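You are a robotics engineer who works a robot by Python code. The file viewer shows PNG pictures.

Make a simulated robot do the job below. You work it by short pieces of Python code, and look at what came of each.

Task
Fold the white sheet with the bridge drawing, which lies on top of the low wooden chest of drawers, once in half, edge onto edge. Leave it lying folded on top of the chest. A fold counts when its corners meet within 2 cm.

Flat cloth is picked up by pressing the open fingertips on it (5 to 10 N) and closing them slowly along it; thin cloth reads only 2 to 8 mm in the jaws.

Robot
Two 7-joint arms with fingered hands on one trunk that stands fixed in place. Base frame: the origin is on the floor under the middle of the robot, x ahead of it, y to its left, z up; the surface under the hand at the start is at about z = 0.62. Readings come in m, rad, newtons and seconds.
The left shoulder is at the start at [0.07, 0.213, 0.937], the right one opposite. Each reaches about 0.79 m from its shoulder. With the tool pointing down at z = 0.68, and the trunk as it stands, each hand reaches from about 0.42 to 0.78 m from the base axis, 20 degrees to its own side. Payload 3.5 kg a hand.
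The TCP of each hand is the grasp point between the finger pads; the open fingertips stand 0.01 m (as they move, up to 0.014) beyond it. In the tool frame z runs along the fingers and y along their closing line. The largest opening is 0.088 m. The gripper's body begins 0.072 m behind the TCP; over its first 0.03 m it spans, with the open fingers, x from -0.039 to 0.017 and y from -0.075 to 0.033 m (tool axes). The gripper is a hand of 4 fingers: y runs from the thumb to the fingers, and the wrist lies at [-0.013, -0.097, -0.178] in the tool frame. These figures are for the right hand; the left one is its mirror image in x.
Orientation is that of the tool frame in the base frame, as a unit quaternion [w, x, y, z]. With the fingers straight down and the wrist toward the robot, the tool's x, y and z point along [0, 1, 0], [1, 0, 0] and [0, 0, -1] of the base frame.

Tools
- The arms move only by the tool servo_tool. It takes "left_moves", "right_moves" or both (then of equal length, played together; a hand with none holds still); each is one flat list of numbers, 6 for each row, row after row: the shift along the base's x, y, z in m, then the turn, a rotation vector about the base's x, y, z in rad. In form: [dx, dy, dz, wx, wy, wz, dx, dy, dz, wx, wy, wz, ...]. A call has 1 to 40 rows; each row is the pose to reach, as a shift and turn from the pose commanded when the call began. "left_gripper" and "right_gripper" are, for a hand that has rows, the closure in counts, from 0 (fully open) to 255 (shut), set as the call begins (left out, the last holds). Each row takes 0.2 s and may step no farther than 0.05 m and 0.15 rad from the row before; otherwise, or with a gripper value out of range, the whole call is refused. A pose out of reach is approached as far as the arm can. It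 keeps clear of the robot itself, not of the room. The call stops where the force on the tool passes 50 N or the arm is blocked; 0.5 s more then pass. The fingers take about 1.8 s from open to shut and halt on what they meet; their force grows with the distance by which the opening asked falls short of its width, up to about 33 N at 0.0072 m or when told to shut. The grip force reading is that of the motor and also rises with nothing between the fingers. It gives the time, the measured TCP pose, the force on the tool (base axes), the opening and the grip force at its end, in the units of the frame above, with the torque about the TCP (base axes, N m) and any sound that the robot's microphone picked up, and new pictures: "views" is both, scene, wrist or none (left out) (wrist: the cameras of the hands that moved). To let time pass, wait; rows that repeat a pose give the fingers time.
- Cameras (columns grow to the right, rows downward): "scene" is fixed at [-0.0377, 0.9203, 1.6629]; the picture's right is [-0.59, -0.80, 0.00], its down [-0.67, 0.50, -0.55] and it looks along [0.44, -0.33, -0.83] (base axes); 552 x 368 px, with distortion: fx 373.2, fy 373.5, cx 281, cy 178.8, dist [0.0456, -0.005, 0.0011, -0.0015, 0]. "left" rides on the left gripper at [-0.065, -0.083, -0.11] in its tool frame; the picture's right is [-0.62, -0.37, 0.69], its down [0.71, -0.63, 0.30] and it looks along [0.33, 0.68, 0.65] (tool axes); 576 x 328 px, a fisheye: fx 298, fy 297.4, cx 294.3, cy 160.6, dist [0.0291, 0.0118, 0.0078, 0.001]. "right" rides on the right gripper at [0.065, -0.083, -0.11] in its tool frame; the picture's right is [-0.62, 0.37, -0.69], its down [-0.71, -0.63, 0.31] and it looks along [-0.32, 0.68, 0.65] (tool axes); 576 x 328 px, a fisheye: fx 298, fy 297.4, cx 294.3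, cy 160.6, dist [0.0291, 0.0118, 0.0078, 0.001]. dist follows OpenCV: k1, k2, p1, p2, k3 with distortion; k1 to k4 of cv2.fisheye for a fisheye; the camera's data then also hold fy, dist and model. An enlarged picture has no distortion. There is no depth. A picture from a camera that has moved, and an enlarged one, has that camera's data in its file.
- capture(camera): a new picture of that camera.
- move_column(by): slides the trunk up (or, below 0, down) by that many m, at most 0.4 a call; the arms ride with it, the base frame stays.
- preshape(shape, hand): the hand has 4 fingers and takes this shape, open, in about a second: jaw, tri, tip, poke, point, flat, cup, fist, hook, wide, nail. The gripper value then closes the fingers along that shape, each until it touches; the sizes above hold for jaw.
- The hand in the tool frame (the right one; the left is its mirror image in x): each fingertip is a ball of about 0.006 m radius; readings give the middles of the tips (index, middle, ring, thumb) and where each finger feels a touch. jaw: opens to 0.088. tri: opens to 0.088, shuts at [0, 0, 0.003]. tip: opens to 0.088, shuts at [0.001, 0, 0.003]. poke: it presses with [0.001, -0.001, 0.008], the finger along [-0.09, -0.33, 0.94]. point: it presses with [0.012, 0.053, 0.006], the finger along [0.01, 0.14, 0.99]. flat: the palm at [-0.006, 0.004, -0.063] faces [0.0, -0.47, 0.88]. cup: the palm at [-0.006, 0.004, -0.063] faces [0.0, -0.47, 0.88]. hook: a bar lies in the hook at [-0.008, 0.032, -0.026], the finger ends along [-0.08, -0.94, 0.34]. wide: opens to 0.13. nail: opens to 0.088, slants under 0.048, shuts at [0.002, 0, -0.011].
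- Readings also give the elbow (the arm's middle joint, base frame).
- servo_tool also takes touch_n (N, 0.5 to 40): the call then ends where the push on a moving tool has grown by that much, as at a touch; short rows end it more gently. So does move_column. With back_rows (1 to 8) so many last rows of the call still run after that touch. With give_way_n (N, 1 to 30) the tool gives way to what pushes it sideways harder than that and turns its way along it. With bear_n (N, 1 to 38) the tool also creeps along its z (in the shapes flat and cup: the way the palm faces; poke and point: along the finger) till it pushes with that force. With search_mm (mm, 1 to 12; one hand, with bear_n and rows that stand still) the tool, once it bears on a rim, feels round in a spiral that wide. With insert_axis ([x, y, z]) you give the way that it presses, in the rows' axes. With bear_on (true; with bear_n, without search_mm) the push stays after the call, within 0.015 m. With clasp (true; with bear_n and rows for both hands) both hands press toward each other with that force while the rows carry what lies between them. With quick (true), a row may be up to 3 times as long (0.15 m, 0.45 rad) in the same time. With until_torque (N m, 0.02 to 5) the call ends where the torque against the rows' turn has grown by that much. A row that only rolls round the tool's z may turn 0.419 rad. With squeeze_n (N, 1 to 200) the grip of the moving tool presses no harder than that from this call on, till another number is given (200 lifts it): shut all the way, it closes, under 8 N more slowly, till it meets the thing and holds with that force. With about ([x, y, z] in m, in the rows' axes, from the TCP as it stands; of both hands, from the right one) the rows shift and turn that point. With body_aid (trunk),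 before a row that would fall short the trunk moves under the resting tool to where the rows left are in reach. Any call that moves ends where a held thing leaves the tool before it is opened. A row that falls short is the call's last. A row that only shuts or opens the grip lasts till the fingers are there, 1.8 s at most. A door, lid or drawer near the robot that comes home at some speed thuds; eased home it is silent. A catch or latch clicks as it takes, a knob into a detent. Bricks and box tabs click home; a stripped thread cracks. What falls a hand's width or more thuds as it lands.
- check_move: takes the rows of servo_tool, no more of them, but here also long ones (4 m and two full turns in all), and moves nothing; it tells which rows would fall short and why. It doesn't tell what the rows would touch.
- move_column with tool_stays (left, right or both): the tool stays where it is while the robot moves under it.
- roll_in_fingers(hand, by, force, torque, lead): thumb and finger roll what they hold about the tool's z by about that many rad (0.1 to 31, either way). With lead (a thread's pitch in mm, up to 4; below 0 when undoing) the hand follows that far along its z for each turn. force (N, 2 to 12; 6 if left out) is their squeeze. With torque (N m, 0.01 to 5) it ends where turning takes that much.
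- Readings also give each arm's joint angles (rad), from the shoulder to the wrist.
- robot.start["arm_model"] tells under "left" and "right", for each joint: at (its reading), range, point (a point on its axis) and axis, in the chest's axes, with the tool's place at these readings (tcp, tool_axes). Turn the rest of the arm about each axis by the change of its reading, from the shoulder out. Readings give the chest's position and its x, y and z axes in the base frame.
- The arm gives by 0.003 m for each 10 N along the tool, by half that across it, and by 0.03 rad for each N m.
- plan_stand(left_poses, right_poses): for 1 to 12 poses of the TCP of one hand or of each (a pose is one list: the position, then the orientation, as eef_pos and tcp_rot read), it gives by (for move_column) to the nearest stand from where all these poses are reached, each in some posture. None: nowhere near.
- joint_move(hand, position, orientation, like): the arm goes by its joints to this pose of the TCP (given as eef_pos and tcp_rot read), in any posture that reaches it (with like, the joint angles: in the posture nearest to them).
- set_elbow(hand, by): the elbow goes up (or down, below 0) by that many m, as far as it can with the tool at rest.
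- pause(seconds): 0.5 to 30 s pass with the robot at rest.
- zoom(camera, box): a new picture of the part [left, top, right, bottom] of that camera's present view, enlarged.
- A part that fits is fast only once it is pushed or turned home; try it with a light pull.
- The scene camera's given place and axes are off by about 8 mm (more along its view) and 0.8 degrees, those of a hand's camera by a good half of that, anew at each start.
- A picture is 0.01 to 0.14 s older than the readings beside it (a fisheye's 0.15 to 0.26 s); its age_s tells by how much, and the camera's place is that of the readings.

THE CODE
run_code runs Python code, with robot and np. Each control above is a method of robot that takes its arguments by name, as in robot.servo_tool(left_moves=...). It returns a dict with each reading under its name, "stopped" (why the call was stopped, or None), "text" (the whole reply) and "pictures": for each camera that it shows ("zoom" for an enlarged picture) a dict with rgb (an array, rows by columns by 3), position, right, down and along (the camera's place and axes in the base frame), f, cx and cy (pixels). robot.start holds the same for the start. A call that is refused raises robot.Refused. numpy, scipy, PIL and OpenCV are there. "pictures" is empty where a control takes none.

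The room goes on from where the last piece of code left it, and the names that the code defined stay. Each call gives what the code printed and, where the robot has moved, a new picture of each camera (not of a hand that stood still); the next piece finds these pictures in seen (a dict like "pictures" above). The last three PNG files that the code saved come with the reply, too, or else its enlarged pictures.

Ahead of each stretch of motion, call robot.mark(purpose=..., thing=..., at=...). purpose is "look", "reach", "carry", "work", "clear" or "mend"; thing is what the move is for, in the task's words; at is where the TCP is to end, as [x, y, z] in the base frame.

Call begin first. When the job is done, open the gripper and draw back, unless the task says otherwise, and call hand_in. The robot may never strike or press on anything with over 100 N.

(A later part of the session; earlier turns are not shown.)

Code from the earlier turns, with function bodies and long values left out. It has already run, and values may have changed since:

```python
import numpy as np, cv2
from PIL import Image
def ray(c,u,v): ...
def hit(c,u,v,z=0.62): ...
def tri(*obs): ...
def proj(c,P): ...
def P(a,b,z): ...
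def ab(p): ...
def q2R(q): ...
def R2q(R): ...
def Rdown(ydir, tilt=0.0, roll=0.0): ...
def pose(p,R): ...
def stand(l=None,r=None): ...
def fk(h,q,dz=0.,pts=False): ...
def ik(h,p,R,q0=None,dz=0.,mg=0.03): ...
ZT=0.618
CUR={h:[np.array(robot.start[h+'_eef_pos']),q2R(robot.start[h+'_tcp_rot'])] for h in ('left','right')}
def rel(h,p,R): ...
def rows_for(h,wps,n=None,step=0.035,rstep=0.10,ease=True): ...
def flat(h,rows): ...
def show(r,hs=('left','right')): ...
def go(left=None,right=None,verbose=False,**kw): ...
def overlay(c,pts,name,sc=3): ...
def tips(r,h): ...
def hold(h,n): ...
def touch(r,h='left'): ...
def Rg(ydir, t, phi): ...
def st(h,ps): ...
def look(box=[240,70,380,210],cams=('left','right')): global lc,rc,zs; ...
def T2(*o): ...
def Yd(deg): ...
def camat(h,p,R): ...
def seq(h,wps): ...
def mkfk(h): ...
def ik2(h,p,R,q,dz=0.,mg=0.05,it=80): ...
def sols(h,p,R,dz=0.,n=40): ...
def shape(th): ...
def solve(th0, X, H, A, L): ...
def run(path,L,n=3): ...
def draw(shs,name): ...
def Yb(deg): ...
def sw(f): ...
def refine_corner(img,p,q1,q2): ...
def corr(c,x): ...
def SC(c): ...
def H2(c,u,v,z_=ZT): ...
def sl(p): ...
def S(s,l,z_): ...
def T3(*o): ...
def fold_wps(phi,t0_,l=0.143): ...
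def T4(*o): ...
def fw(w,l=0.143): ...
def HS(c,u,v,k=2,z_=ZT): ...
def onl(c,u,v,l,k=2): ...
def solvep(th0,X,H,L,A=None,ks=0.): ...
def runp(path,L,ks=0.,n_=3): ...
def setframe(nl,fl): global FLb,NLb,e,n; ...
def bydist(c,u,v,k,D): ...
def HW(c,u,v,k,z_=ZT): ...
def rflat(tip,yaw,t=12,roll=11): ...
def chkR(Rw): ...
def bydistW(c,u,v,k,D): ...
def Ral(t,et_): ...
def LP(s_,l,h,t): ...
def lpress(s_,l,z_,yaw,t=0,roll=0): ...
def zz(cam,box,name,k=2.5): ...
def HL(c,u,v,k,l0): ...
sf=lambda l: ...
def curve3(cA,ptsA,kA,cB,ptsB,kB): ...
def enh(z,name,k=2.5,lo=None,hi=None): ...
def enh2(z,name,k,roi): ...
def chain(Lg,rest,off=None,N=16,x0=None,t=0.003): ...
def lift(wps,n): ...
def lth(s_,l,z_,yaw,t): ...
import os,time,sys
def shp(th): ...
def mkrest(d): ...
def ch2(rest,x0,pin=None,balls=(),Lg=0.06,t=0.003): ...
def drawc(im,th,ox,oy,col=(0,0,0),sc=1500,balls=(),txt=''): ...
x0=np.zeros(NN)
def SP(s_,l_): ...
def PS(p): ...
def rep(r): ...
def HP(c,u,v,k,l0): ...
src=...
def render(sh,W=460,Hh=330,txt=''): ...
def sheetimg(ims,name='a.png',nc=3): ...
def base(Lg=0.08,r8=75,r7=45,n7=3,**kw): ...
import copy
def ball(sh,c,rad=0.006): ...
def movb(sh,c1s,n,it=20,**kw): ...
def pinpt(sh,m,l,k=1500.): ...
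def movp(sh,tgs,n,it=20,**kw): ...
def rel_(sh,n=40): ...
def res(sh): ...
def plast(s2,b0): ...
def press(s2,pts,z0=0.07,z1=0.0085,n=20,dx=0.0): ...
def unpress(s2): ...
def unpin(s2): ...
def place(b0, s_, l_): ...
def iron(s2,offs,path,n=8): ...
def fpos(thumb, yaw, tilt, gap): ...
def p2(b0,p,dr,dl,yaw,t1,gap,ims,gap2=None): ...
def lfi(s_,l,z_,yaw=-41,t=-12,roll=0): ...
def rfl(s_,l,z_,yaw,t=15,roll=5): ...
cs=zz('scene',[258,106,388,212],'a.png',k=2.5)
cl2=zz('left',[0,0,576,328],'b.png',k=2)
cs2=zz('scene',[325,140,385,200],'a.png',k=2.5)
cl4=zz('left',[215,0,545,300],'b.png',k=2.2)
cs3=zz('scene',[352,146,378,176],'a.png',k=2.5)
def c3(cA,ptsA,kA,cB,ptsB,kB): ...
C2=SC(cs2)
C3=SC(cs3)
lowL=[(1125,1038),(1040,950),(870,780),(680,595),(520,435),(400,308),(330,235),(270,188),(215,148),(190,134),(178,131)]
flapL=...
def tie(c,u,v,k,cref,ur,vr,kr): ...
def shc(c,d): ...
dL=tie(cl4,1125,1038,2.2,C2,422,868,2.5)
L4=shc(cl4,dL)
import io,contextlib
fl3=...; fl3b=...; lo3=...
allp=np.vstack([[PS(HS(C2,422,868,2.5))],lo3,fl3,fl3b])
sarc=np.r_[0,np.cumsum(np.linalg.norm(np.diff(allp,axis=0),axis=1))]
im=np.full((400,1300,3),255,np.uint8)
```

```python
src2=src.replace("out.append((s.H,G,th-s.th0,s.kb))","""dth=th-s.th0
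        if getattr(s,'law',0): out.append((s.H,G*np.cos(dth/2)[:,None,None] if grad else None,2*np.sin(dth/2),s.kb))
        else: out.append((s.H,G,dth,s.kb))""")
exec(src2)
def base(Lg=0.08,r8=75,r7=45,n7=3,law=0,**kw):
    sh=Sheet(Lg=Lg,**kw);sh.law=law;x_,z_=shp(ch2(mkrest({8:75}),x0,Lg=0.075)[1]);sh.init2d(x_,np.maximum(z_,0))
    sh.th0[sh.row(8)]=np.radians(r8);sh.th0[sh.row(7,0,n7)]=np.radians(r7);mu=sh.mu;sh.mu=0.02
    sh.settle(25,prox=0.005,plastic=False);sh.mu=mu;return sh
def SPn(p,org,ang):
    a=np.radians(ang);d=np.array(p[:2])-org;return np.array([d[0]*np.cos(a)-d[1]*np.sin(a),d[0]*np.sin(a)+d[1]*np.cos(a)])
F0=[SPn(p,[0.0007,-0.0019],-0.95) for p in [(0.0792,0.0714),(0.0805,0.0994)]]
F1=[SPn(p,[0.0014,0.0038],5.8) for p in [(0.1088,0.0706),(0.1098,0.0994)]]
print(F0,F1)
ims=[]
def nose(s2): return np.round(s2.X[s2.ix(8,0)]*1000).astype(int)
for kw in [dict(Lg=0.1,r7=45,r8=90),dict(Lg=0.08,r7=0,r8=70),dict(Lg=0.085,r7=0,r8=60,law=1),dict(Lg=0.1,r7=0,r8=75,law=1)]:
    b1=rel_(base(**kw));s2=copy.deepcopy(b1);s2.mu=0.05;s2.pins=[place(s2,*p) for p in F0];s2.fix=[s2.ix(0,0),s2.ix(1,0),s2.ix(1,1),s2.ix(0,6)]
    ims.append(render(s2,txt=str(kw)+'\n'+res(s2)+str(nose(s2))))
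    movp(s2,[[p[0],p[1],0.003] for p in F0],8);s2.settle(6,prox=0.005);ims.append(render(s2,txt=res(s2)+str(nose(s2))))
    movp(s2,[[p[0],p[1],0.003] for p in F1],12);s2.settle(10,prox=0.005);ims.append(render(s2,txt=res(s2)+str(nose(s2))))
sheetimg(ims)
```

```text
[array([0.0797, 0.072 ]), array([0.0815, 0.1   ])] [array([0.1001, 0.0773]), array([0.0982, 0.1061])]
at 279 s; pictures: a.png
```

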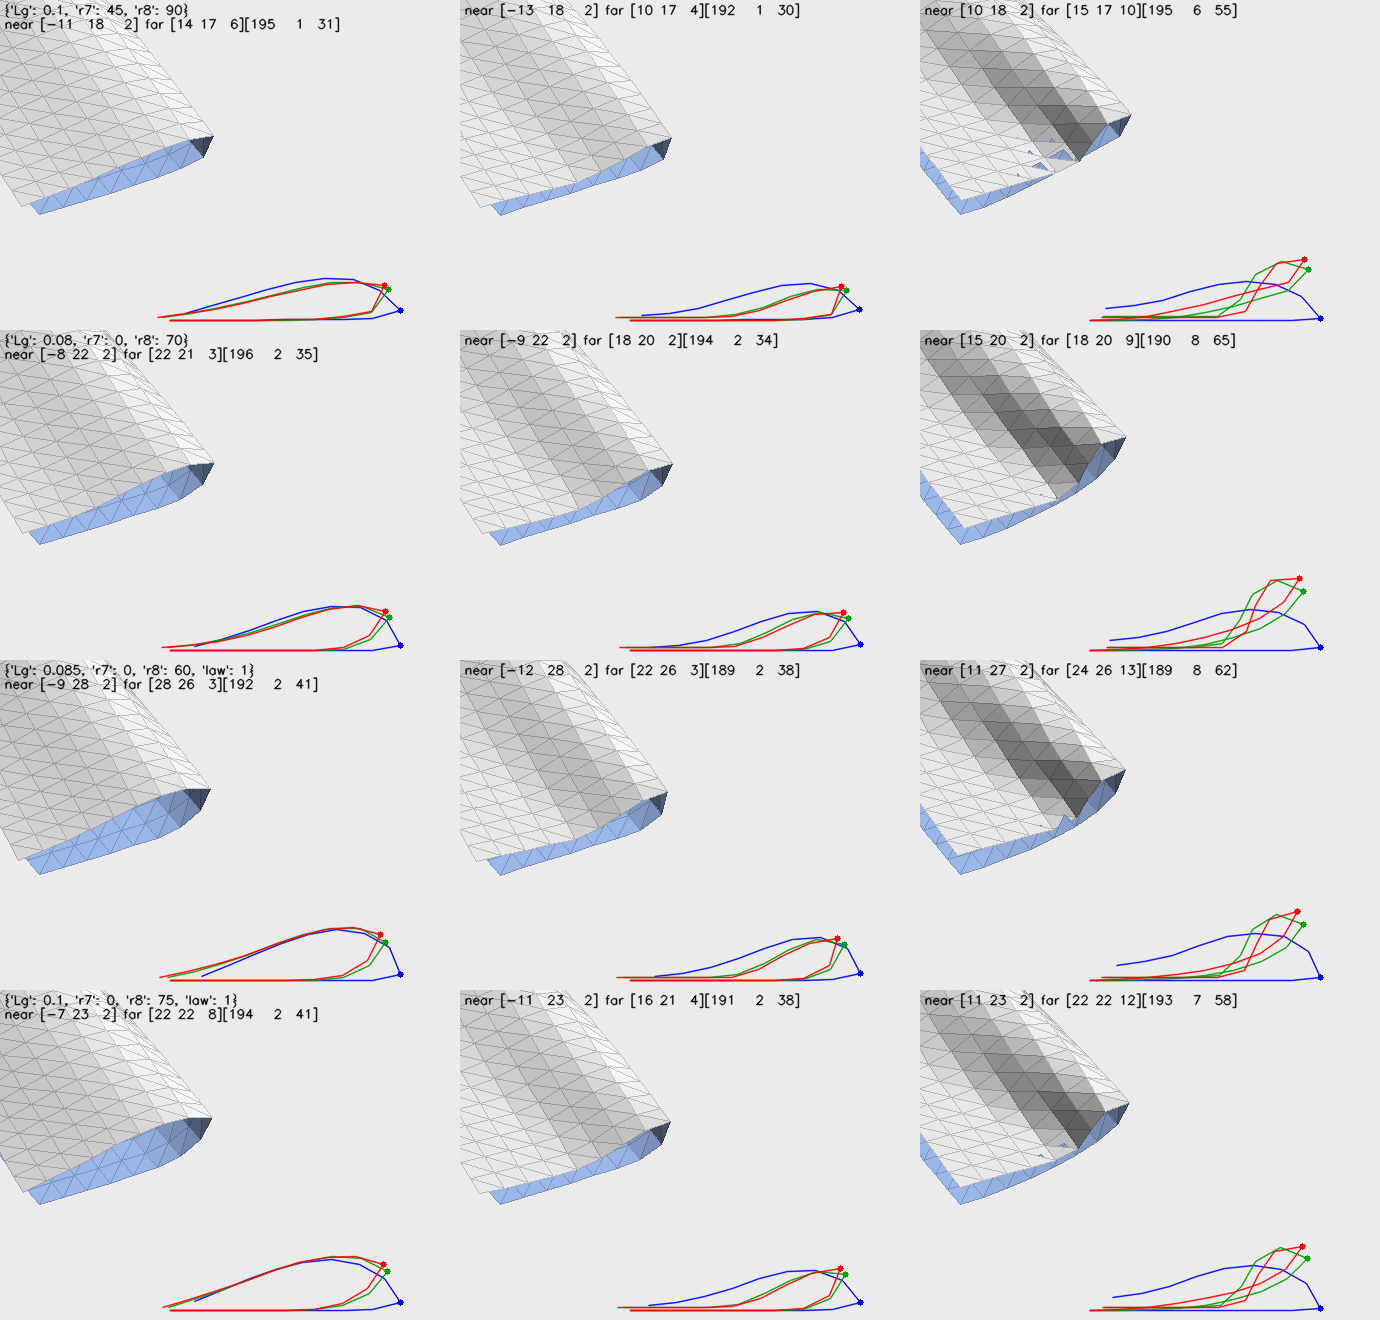

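```python
c0_=np.array([0.029,0.011]);f0_=np.array([0.109,0.0856]);w=[]
for a_ in (3,6,9):
    a=np.radians(a_);d=f0_-c0_;p=c0_+[d[0]*np.cos(a)-d[1]*np.sin(a),d[0]*np.sin(a)+d[1]*np.cos(a)]
    w.append(lfi(p[0],p[1],0.627,yaw=-41+a_*0.25,roll=-5))
robot.mark(purpose='mend',thing='white sheet: undo the twist of the lower half',at=list(w[-1][0]))
r=go(left=rows_for('left',w,n=6),bear_n=7,insert_axis=[0,0,-1]);rep(r)
def meas(names=('a.png','b.png')):
    global cs,cl2
    cs=zz('scene',[258,106,388,212],names[0],k=2.5);cl2=zz('left',[150,0,576,328],names[1],k=2)
meas()
```

```text
t 280.7 stopped: None
left ab [0.0973 0.075  0.6381] F [-2.0, 1.0, 4.8] w 0.0435 g 0.1 q [2.107, 0.321, -0.443, 1.55, -0.787, -0.648, -1.504]
None L [array([0.0982, 0.0812, 0.6296]), array([0.0987, 0.0968, 0.6277]), array([0.0983, 0.11  , 0.6309]), array([0.0437, 0.086 , 0.6426])] R [array([0.0204, 0.0073, 0.6265]), array([0.0382, 0.0149, 0.6291])]
['left_ft_force: [-2.0, 1.0, 4.8]', 'right_ft_force: [2.2, -2.3, 7.2]', 'right_still pressing with: 7']
at 281 s; pictures: scene, left, a.png, b.png
```

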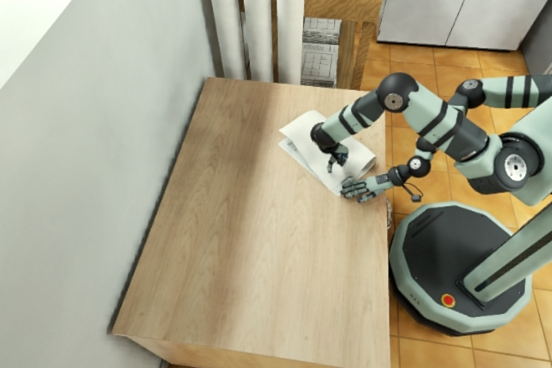

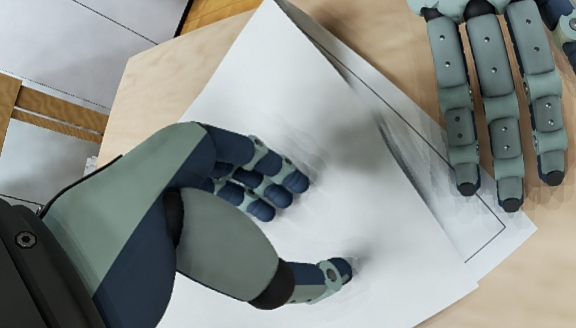

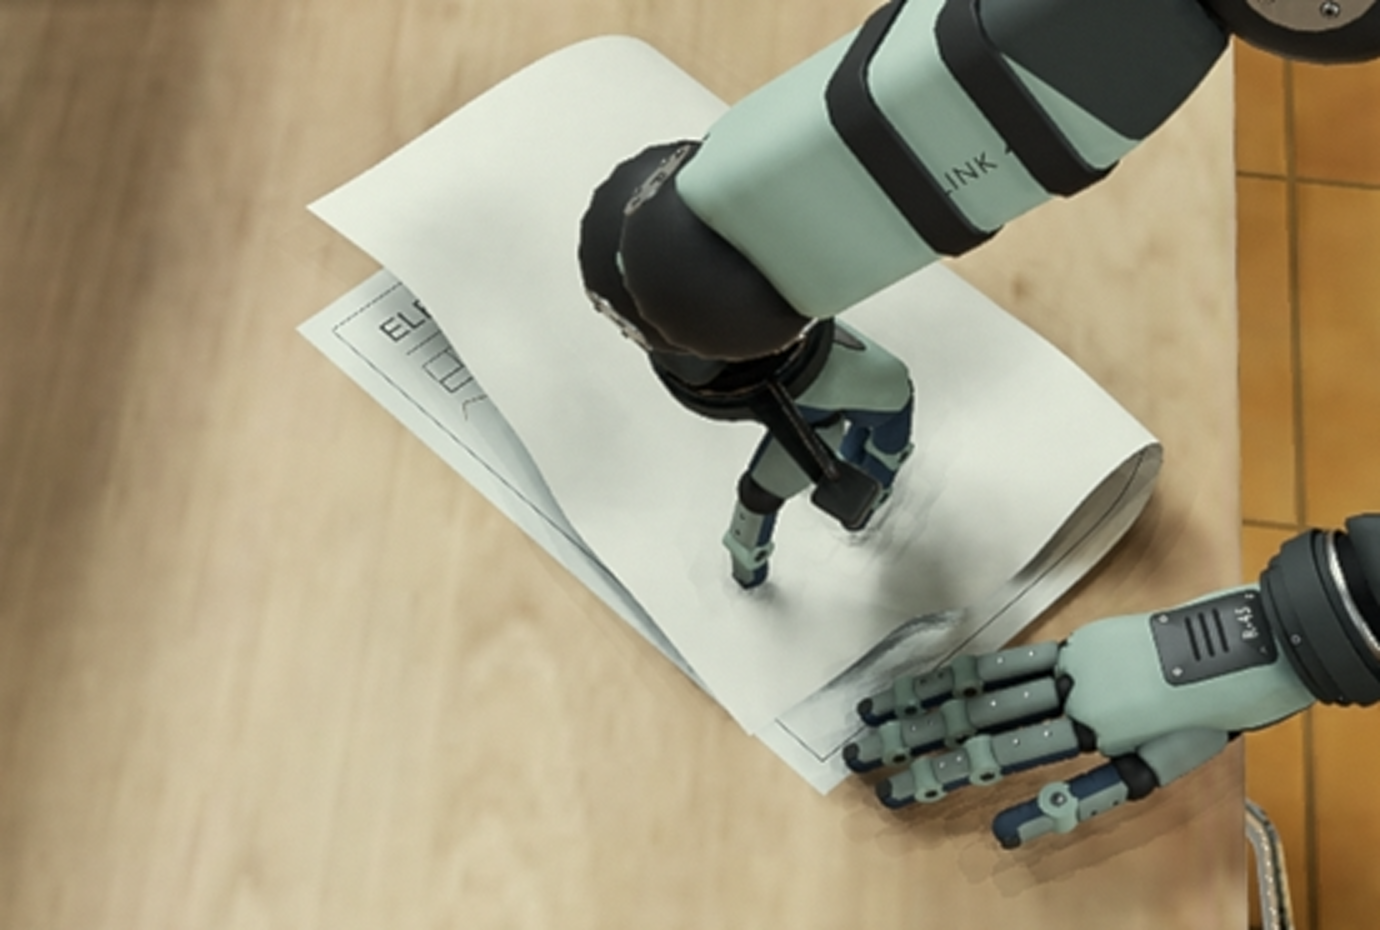

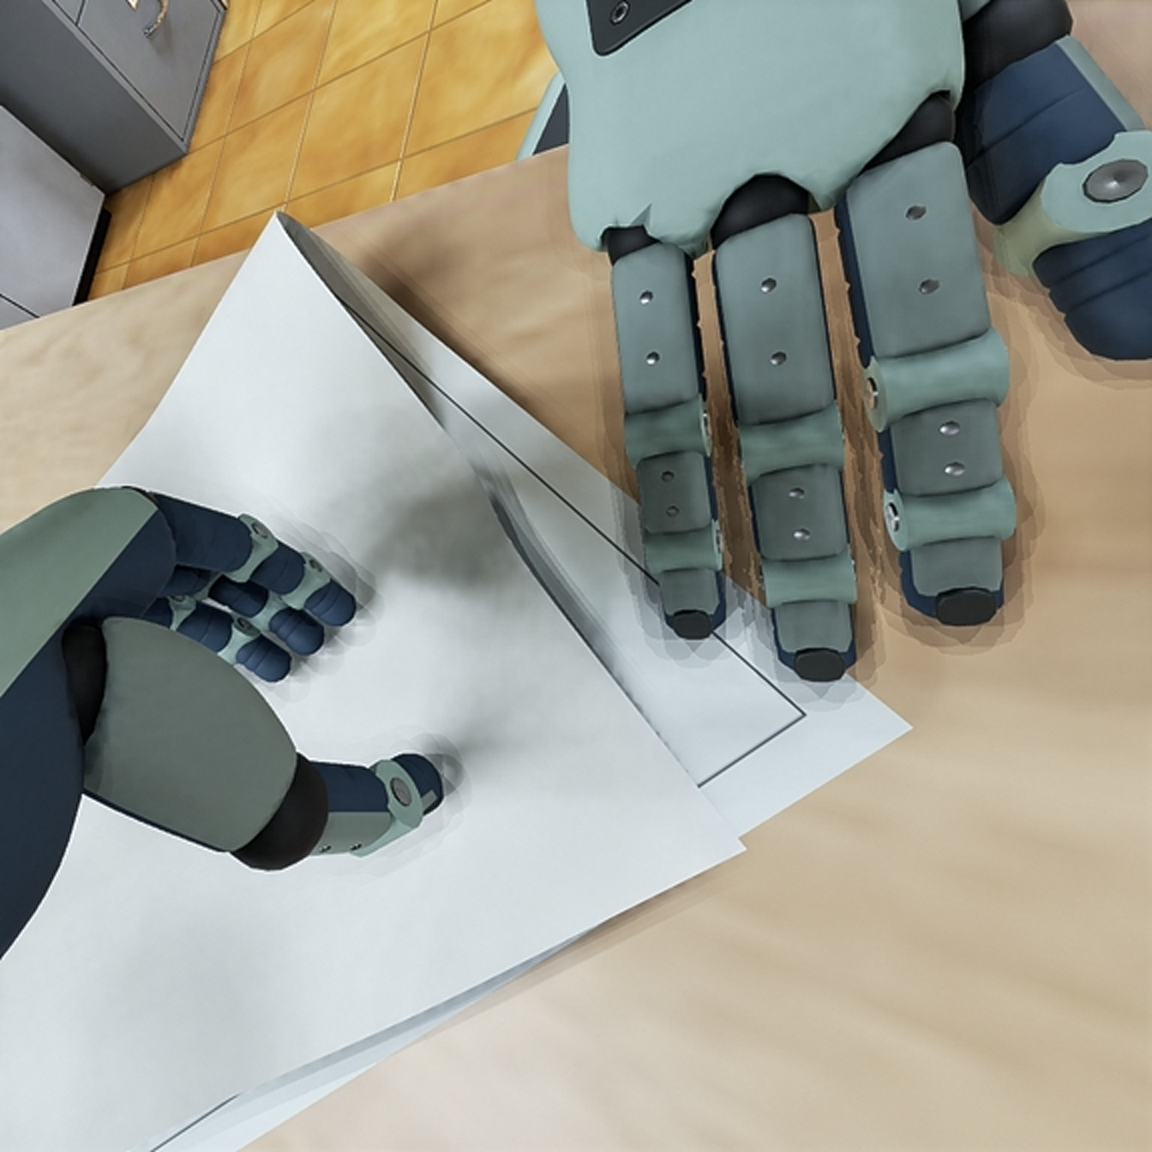

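```python
w=[lfi(0.103,0.089,0.6295,yaw=-40,roll=-5),lfi(0.121,0.083,0.6295,yaw=-41,roll=-5)]
robot.mark(purpose='mend',thing='white sheet: roll the fold so the corners meet',at=list(w[-1][0]))
st_=[(CUR['left'][0]+[0,0,0.001],CUR['left'][1]),(CUR['left'][0]+[0,0,0.002],CUR['left'][1])]
r=go(left=st_+rows_for('left',w,n=9),bear_n=1.5,insert_axis=[0,0,-1]);rep(r)
meas()
```

```text
t 283.9 stopped: None
left ab [0.1058 0.0527 0.6366] F [-0.8, 1.5, 2.4] w 0.0435 g 0.0 q [2.128, 0.251, -0.443, 1.641, -0.777, -0.592, -1.532]
None L [array([0.119 , 0.0692, 0.628 ]), array([0.1176, 0.085 , 0.6279]), array([0.1201, 0.0981, 0.6298]), array([0.0648, 0.0757, 0.6413])] R [array([0.0208, 0.0046, 0.6269]), array([0.0375, 0.0136, 0.6276])]
['left_ft_force: [-0.8, 1.5, 2.4]', 'right_ft_force: [-0.4, -0.7, 7.3]', 'right_still pressing with: 7']
at 284 s; pictures: scene, left, a.png, b.png
```

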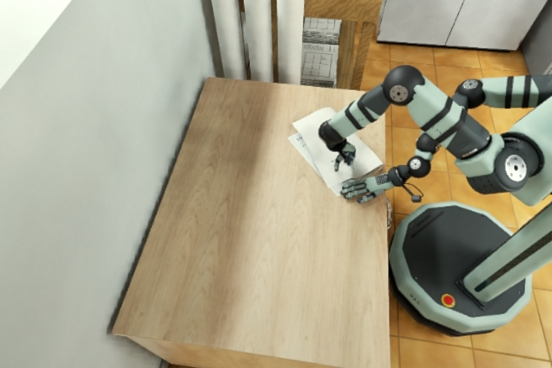

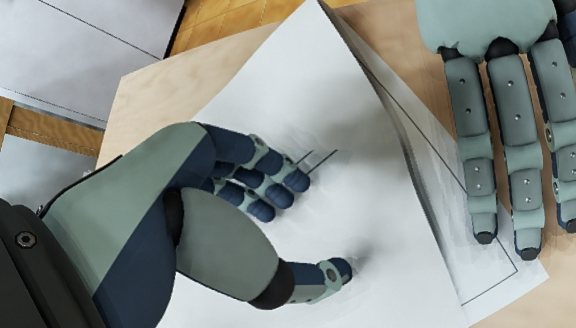

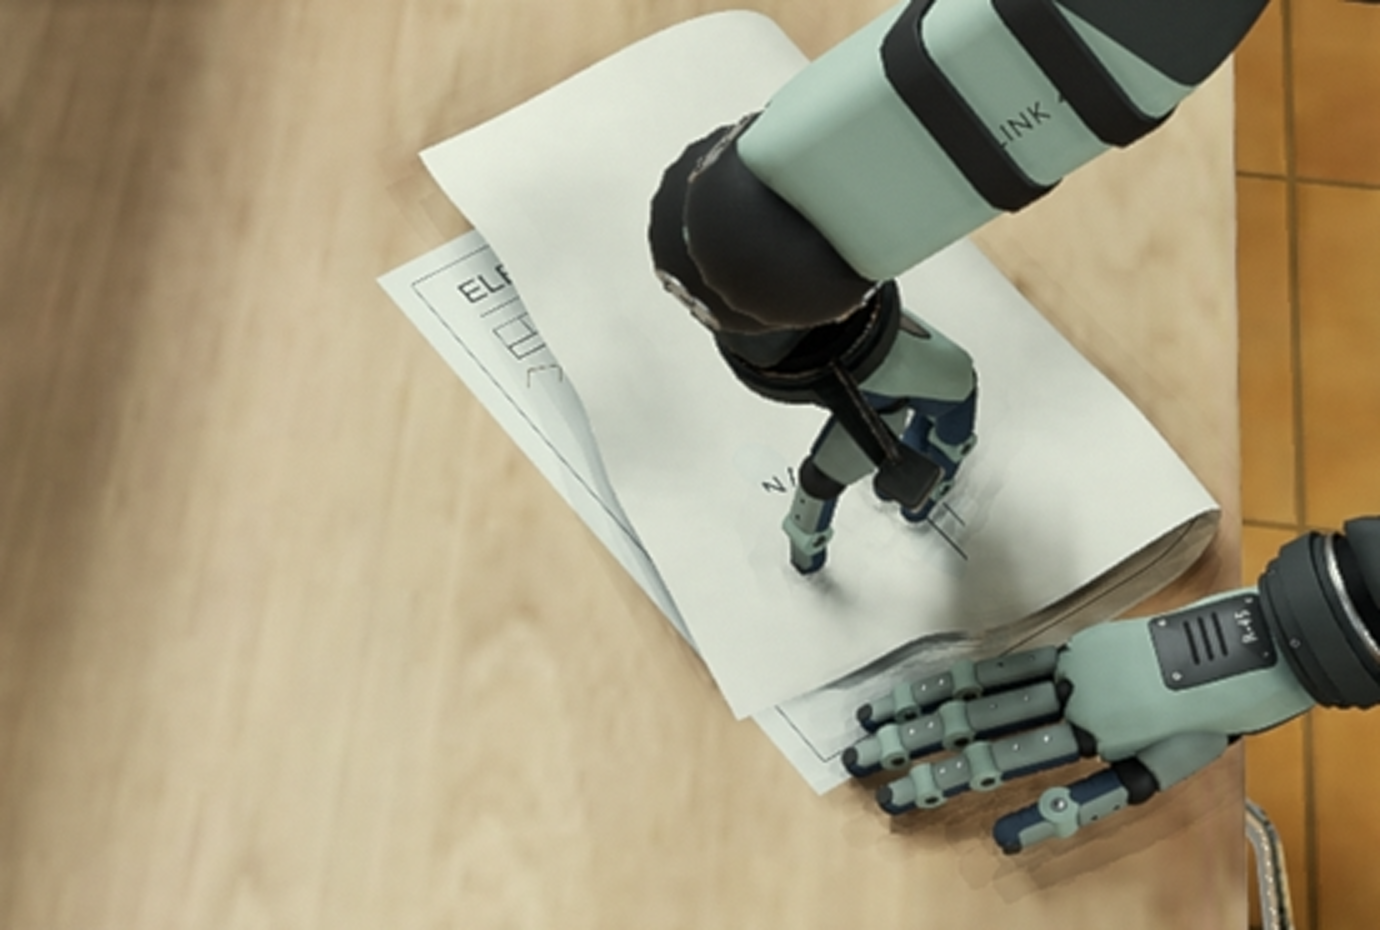

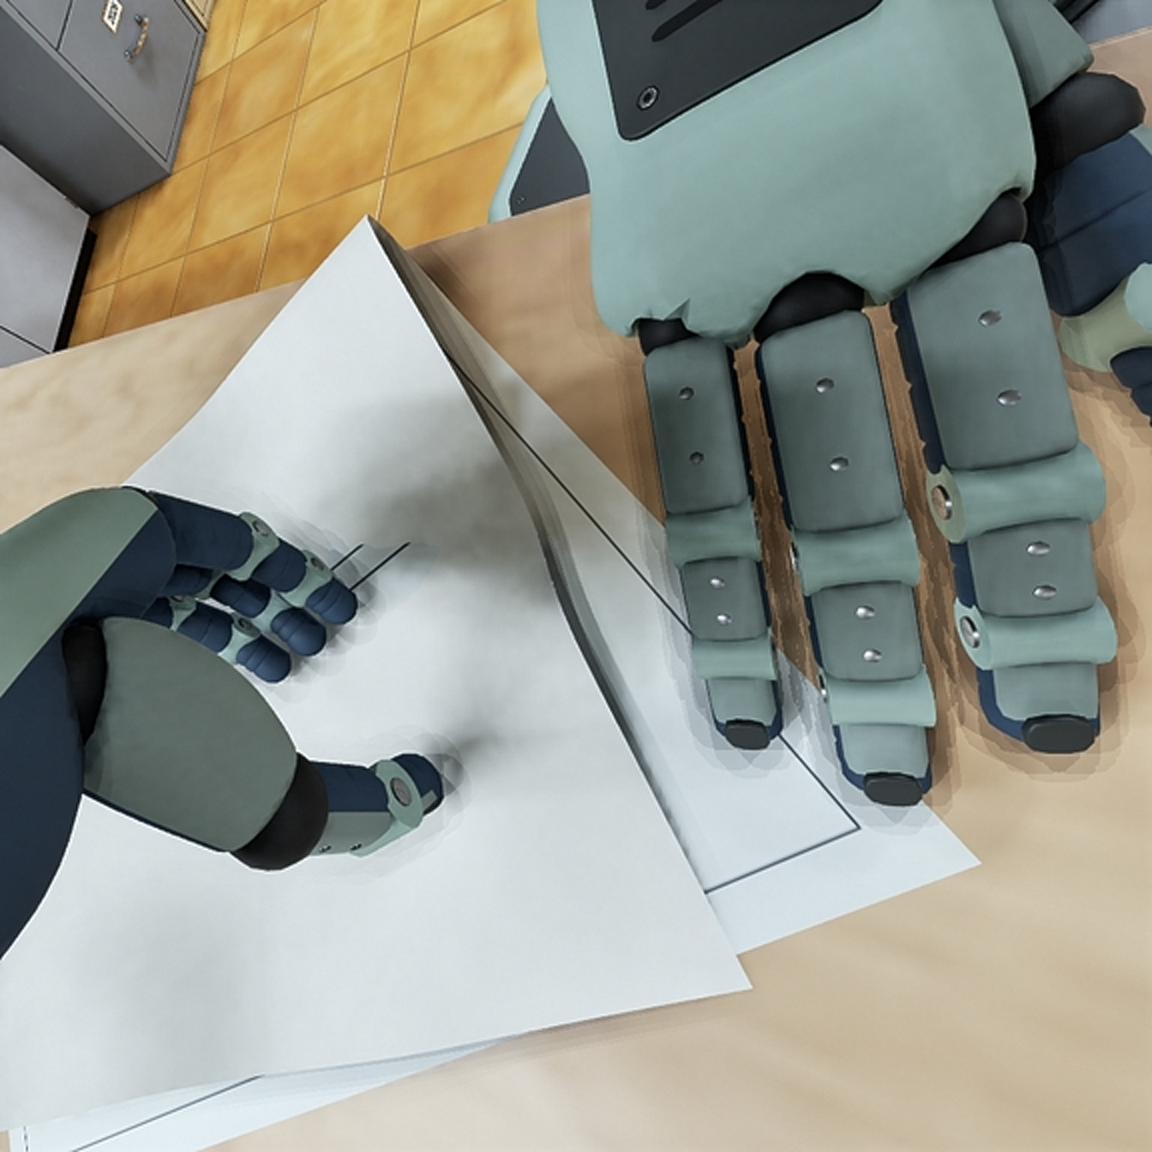

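```python
A_=PS(HS(SC(cs),818,795,2.5));B_=PS(HS(SC(cs),376,279,2.5));print('lower near',A_,'far',B_,np.degrees(np.arctan2(B_[0]-A_[0],B_[1]-A_[1])),'flap near',PS(HS(SC(cs),738,720,2.5,0.621)))
b1=rel_(base(Lg=0.1,r7=0,r8=75,law=1));print(res(b1))
ims=[];t0=time.time()
for s0,l0,zb,dl in [(0.09,0.06,0.013,0.0),(0.11,0.05,0.013,0.0),(0.11,0.05,0.013,-0.015),(0.13,0.04,0.016,-0.01)]:
    s2=copy.deepcopy(b1);s2.mu=0.3
    offs=[np.array([0,-0.014,0.001]),np.array([0,0,0.]),np.array([0,0.014,0.001])]
    s2.balls=[ball(s2,np.array([s0,l0,0.05])+o) for o in offs]
    movb(s2,[np.array([s0,l0,zb])+o for o in offs],12);s2.settle(3);ims.append(render(s2,txt=f'{s0} {l0} {zb} {dl}\n'+res(s2)+str(nose(s2))))
    for f in (0.5,1):
        movb(s2,[np.array([s0+0.066*f,l0+dl*f,zb])+o for o in offs],22);s2.settle(3);ims.append(render(s2,txt=res(s2)+str(nose(s2))))
    print(time.time()-t0)
sheetimg(ims)
```

```text
lower near [-0.0002  0.0023  0.618 ] far [0.0432 0.2952 0.618 ] 8.42838690043244 flap near [-0.0004  0.0439  0.621 ]
near [-7 23  2] far [22 22  8]
11.466362237930298
22.03286361694336
36.8033549785614
50.23809218406677
at 284 s; pictures: a.png
```

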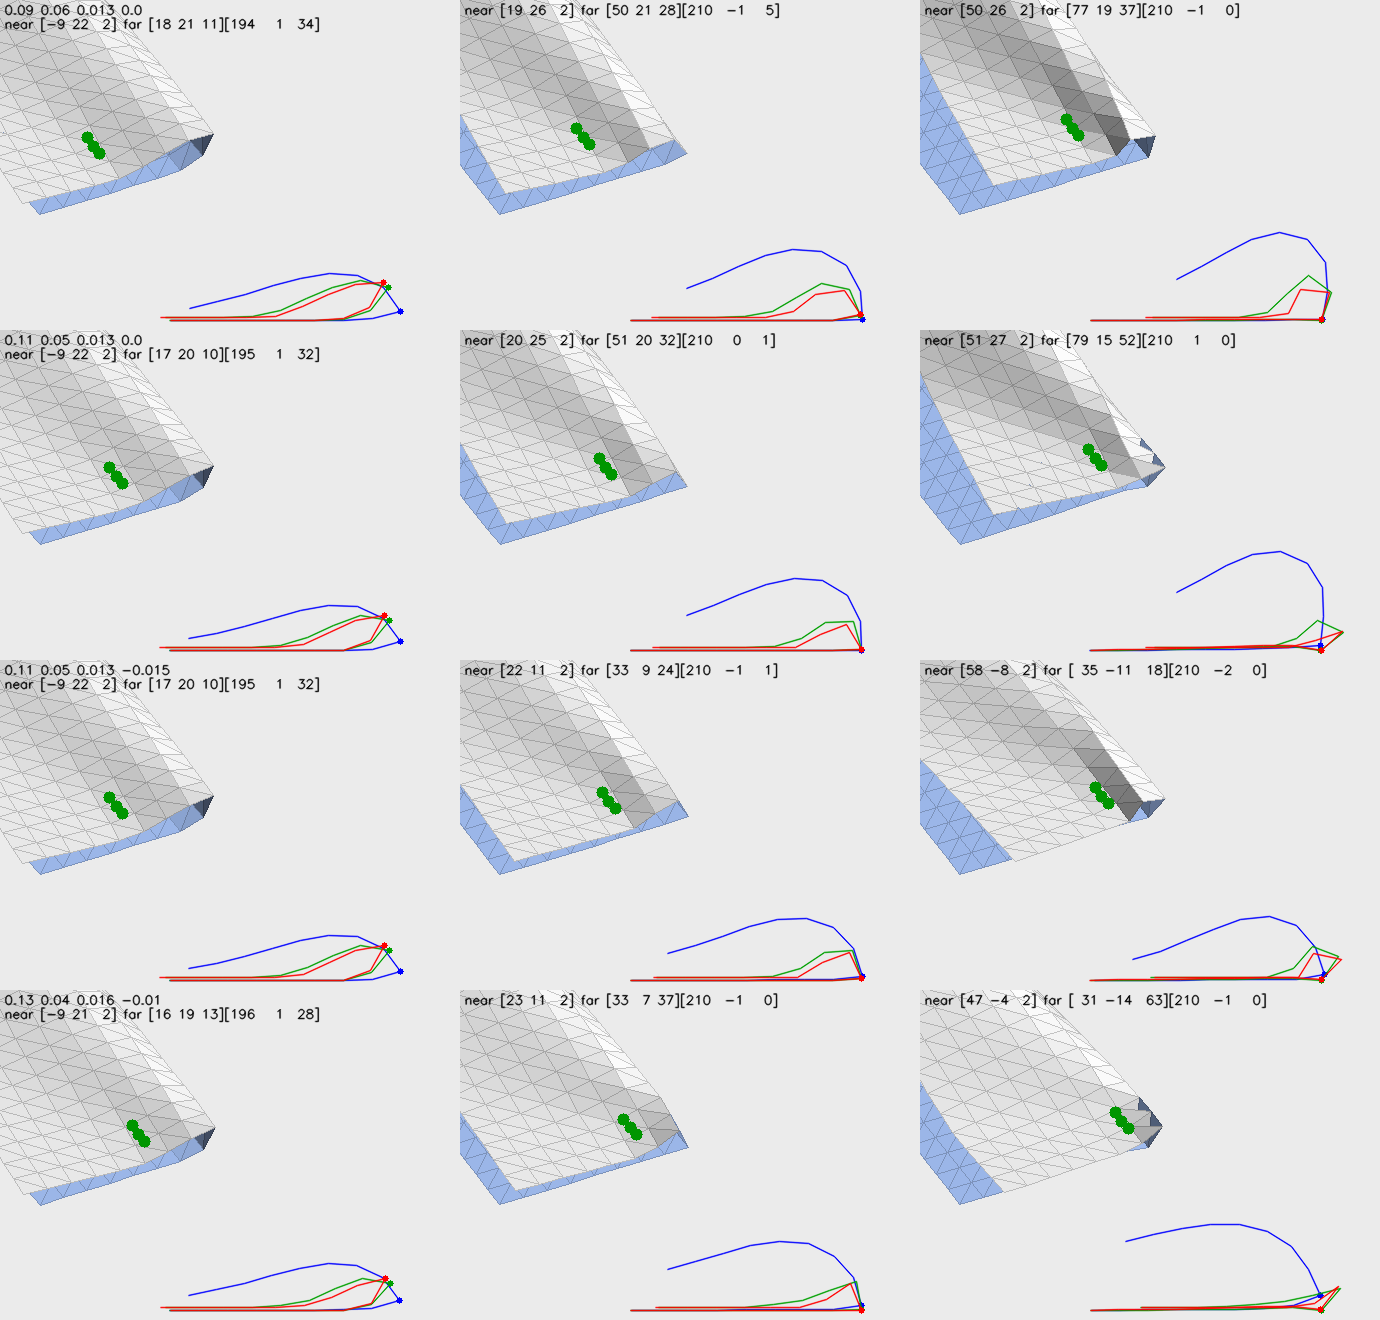

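```python
def stroke(b1,s0,l0,zb,d1,d2,dl,muf,ims):
    s2=copy.deepcopy(b1);s2.mu=0.3;s2.muf=muf
    offs=[np.array([0,-0.014,0.0005]),np.array([0,0,0.]),np.array([0,0.014,0.0005])]
    s2.balls=[ball(s2,np.array([s0,l0,0.05])+o) for o in offs]
    movb(s2,[np.array([s0,l0,zb])+o for o in offs],8,it=12)
    movb(s2,[np.array([s0+d1,l0+dl,zb])+o for o in offs],30,it=12);ims.append(render(s2,txt=f'{s0} {l0} {zb} {d1} {d2} {dl} mu{muf}\n'+res(s2)+str(nose(s2))))
    movb(s2,[np.array([s0+d2,l0+dl,0.0075])+o for o in offs],12,it=12);ims.append(render(s2,txt=res(s2)+str(nose(s2))))
    movb(s2,[b[0]+[0,0,0.05] for b in s2.balls],10,it=10);s2.balls=[];s2.fc=[];rel_(s2);ims.append(render(s2,txt=res(s2)))
    print((s0,l0,zb,d1,d2,dl,muf),res(s2),plast(s2,b1),round(time.time()-t0))
ims=[];t0=time.time()
stroke(b1,0.125,0.035,0.015,0.068,0.08,0,0.8,ims)
stroke(b1,0.125,0.035,0.015,0.068,0.08,0,0.5,ims)
stroke(b1,0.115,0.035,0.013,0.07,0.09,0,0.8,ims)
stroke(b1,0.135,0.035,0.018,0.065,0.075,0,0.8,ims)
sheetimg(ims)
```

```text
(0.125, 0.035, 0.015, 0.068, 0.08, 0, 0.8) near [ 8 12  2] far [21 11 13] (9,0)-(9,1):63 (9,1)-(9,2):62 (9,2)-(9,3):42 (9,3)-(9,4):23 12
(0.125, 0.035, 0.015, 0.068, 0.08, 0, 0.5) near [-7 23  2] far [22 22  9]  20
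(0.115, 0.035, 0.013, 0.07, 0.09, 0, 0.8) near [ 4 16  2] far [22 15 12] (9,0)-(9,1):52 (9,1)-(9,2):34 (9,2)-(9,3):12 (10,0)-(10,1):10 (10,1)-(10,2):14 (10,2)-(10,3):11 31
(0.135, 0.035, 0.018, 0.065, 0.075, 0, 0.8) near [412   0   2] far [411   0   7]  38
at 284 s; pictures: a.png
```

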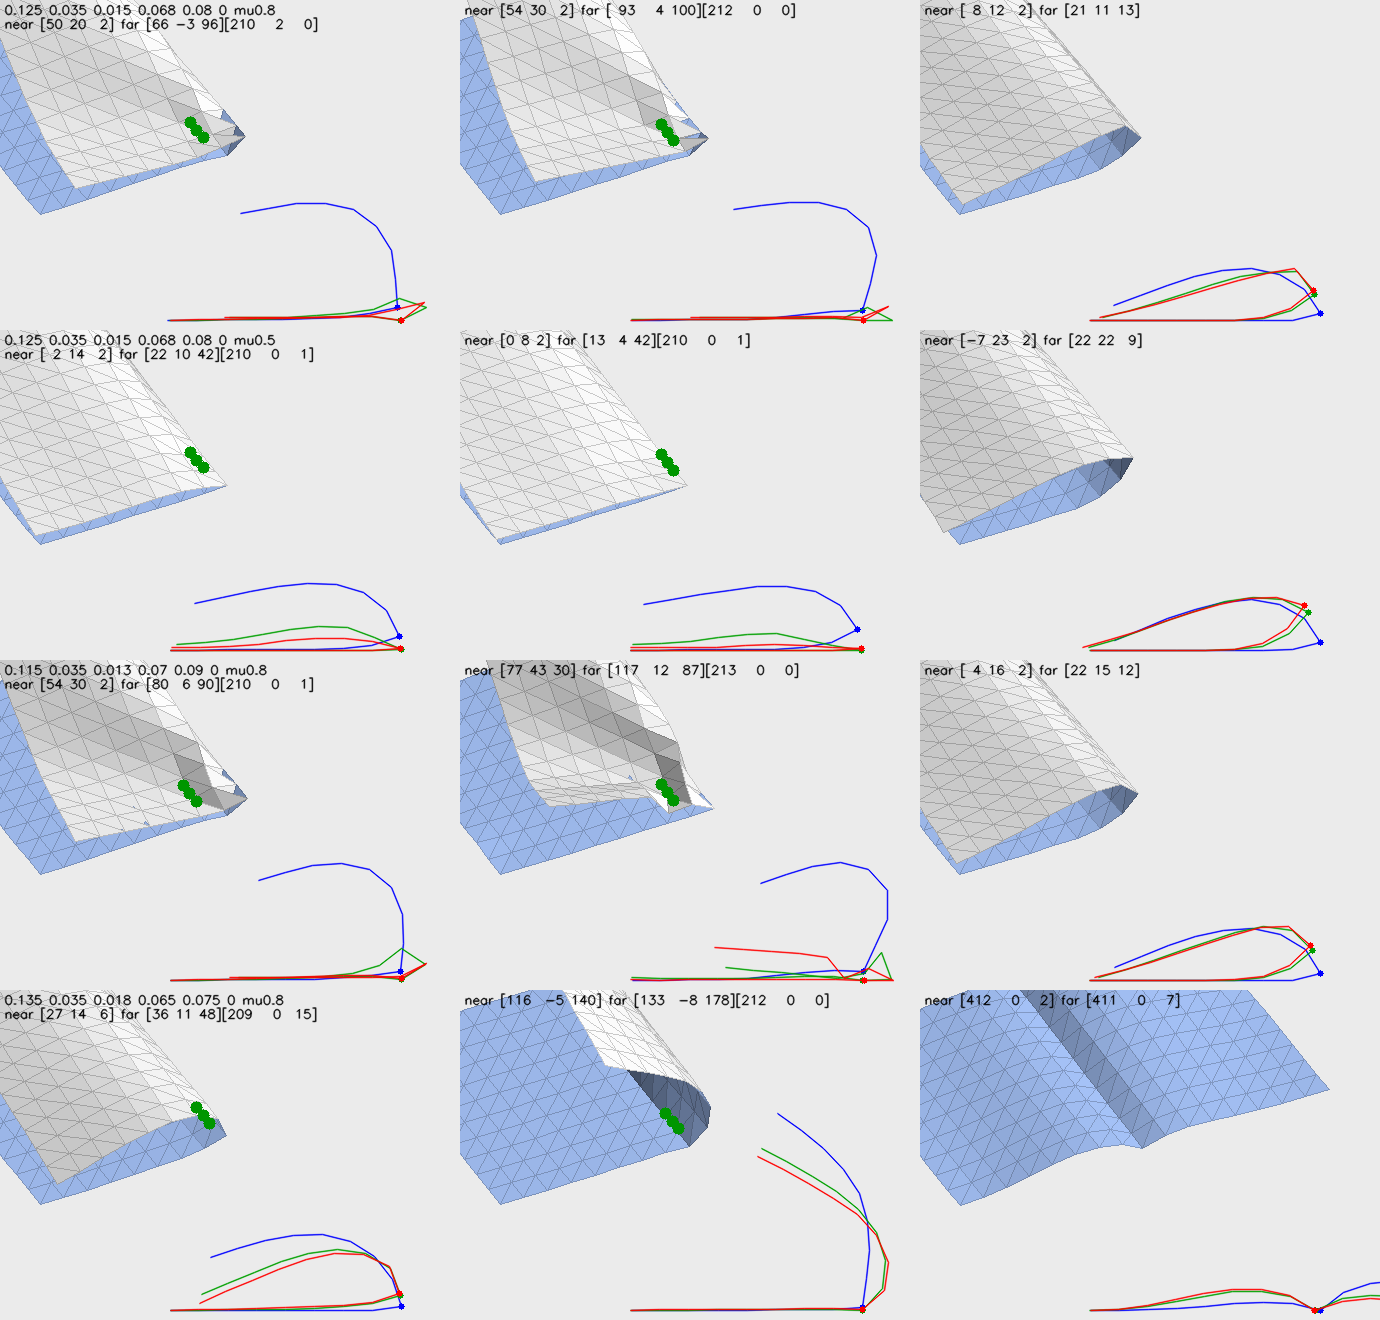

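```python
c0_=np.array([0.029,0.010]);f0_=np.array([0.1176,0.085]);w=[]
for a_ in (5,10,15):
    a=np.radians(a_);d=f0_-c0_;p=c0_+[d[0]*np.cos(a)-d[1]*np.sin(a),d[0]*np.sin(a)+d[1]*np.cos(a)]
    w.append(lfi(p[0],p[1],0.627,yaw=-41+a_*0.7,roll=-5))
robot.mark(purpose='mend',thing='white sheet: swing the fold clear of the chest edge',at=list(w[-1][0]))
r=go(left=rows_for('left',w,n=7),bear_n=6,insert_axis=[0,0,-1]);rep(r)
w=[lfi(p[0],p[1],0.640,yaw=-31,roll=-5),lfi(0.10,0.085,0.664,yaw=-34,t=-10,roll=-5),lfi(0.115,0.055,0.672,yaw=-37,t=-8,roll=-5)]
robot.mark(purpose='mend',thing='white sheet: fingertips to the near end of the flap',at=list(w[-1][0]))
r=lift(w,9);rep(r)
meas()
```

```text
t 286.1 stopped: None
left ab [0.1008 0.0796 0.6372] F [-1.6, -1.3, 5.6] w 0.0433 g 0.0 q [2.119, 0.34, -0.426, 1.564, -0.75, -0.592, -1.401]
None L [array([0.0976, 0.0923, 0.6291]), array([0.0941, 0.1062, 0.6286]), array([0.0947, 0.1191, 0.63  ]), array([0.0438, 0.0876, 0.6417])] R [array([0.0203, 0.0053, 0.6251]), array([0.0373, 0.013 , 0.6283])]
['left_ft_force: [-1.6, -1.3, 5.6]', 'right_ft_force: [0.2, -0.5, 7.9]', 'right_still pressing with: 7']
t 288.6 stopped: None
left ab [0.0822 0.034  0.6779] F [-0.6, -0.8, 0.6] w 0.0434 g 0.1 q [2.29, 0.288, -0.534, 1.81, -0.824, -0.604, -1.553]
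None L [array([0.1153, 0.0415, 0.6708]), array([0.114 , 0.0566, 0.6699]), array([0.1136, 0.0701, 0.6725]), array([0.0591, 0.0439, 0.6806])] R [array([0.0196, 0.0043, 0.6263]), array([0.0369, 0.0132, 0.6278])]
['left_ft_force: [-0.6, -0.8, 0.6]', 'right_ft_force: [0.0, -0.8, 7.9]', 'right_still pressing with: 7']
at 289 s; pictures: scene, left, a.png, b.png
```

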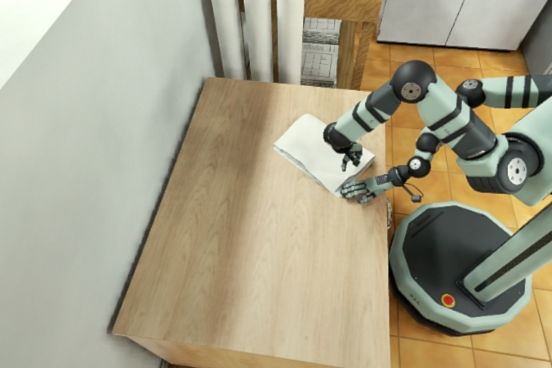

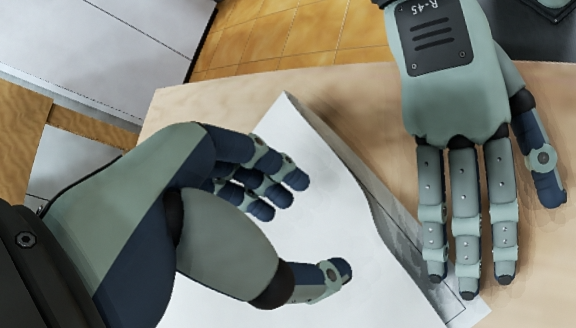

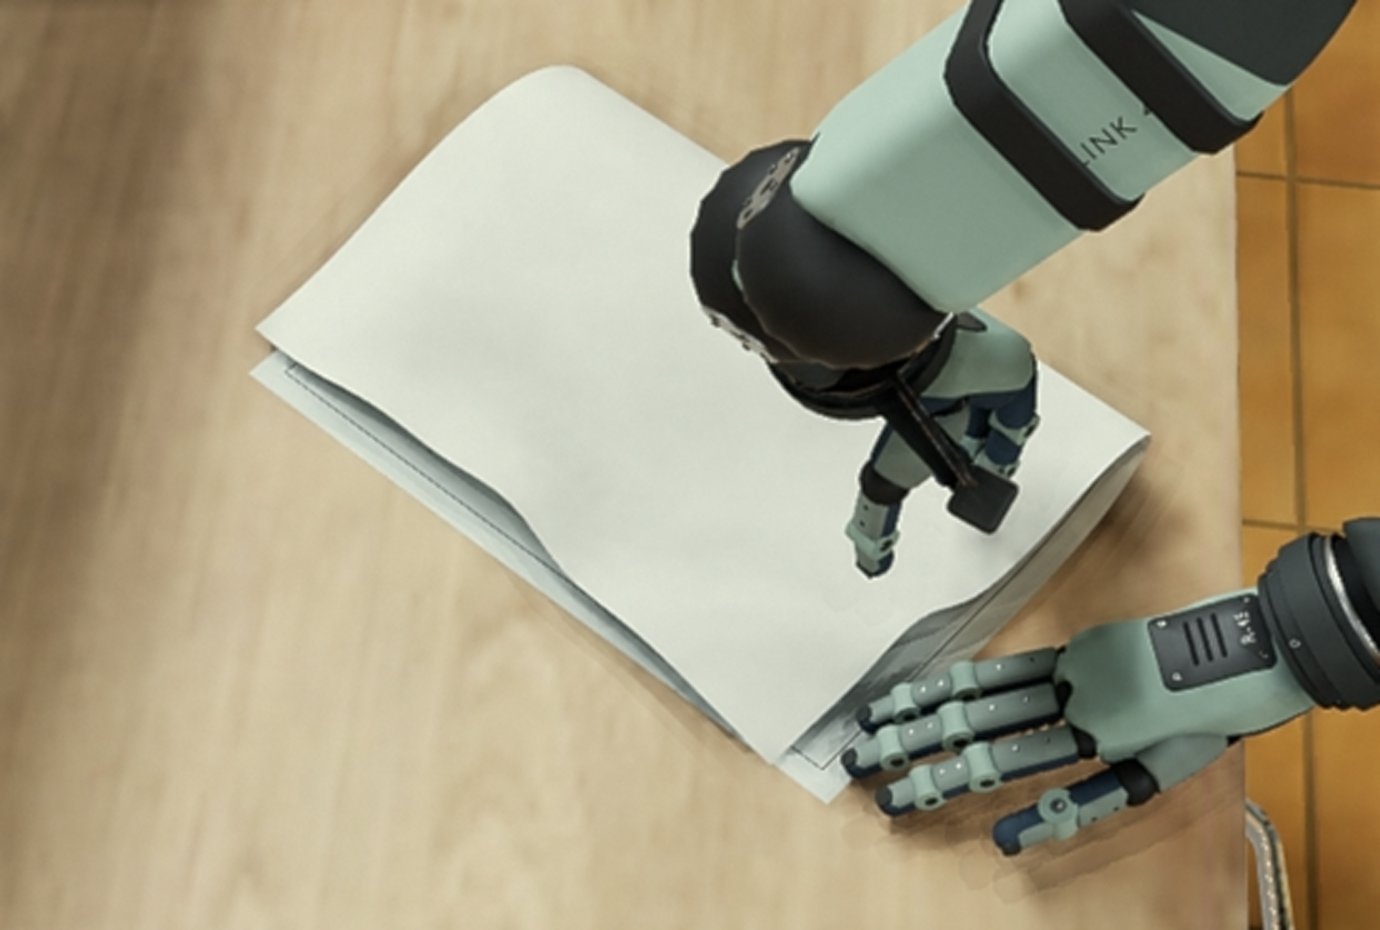

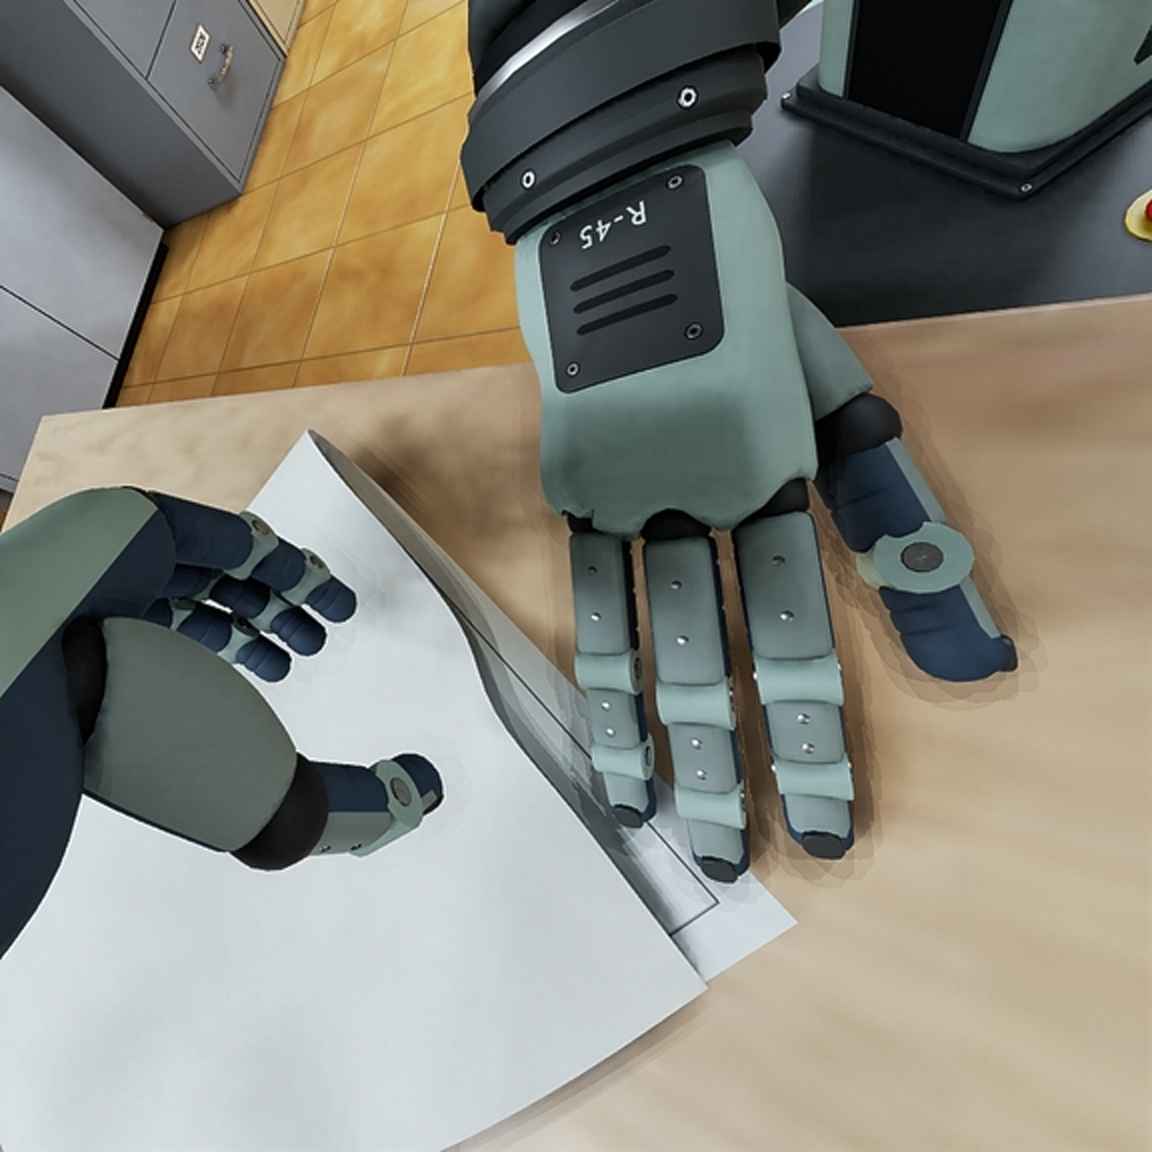

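```python
C_=SC(cs);A_=PS(HS(C_,829,804,2.5));B_=PS(HS(C_,248,373,2.5));ang_=np.degrees(np.arctan2(B_[0]-A_[0],B_[1]-A_[1]));print('lower near',A_,'far',B_,ang_)
dL=tie(cl2,797,923,2,C_,829,804,2.5);print(dL);L_=shc(cl2,dL)
p,er=T4((C_,773,766,2.5),(L_,708,988,2));print('flap near',PS(p),er,SPn(PS(p),A_[:2],ang_))
for z in (0.62,0.625,0.63): print(z,SPn(PS(HS(C_,773,766,2.5,z)),A_[:2],ang_),SPn(PS(HS(L_,708,988,2,z)),A_[:2],ang_),'far',SPn(PS(HS(C_,255,328,2.5,z)),B_[:2],ang_))
p,er=T4((C_,1150,436,2.5),(L_,310,430,2));print('nose',SPn(PS(p),A_[:2],ang_),p[2],er)
cs2=zz('scene',[322,180,346,204],'a.png',k=2.5)
cl=zz('left',[400,250,510,328],'b.png',k=2)
cs3=zz('scene',[272,132,302,162],'c.png',k=2.5)
```

```text
lower near [ 0.0001 -0.0031  0.618 ] far [-0.0284  0.2928  0.618 ] -5.501548375815034
[-0.0051 -0.0068 -0.    ]
flap near [-0.0035  0.0226  0.6178] [0.0004, 0.0004] [-0.0011  0.0259]
0.62 [-0.0023  0.0249] [-0.0008  0.0258] far [0.0176 0.013 ]
0.625 [-0.0051  0.0234] [-0.      0.0245] far [0.0147 0.01  ]
0.63 [-0.0079  0.0219] [0.0007 0.0232] far [0.0118 0.0072]
nose [0.1898 0.0003] 0.6593681764875784 [0.0001, 0.0001]
at 289 s; pictures: a.png, b.png, c.png
```

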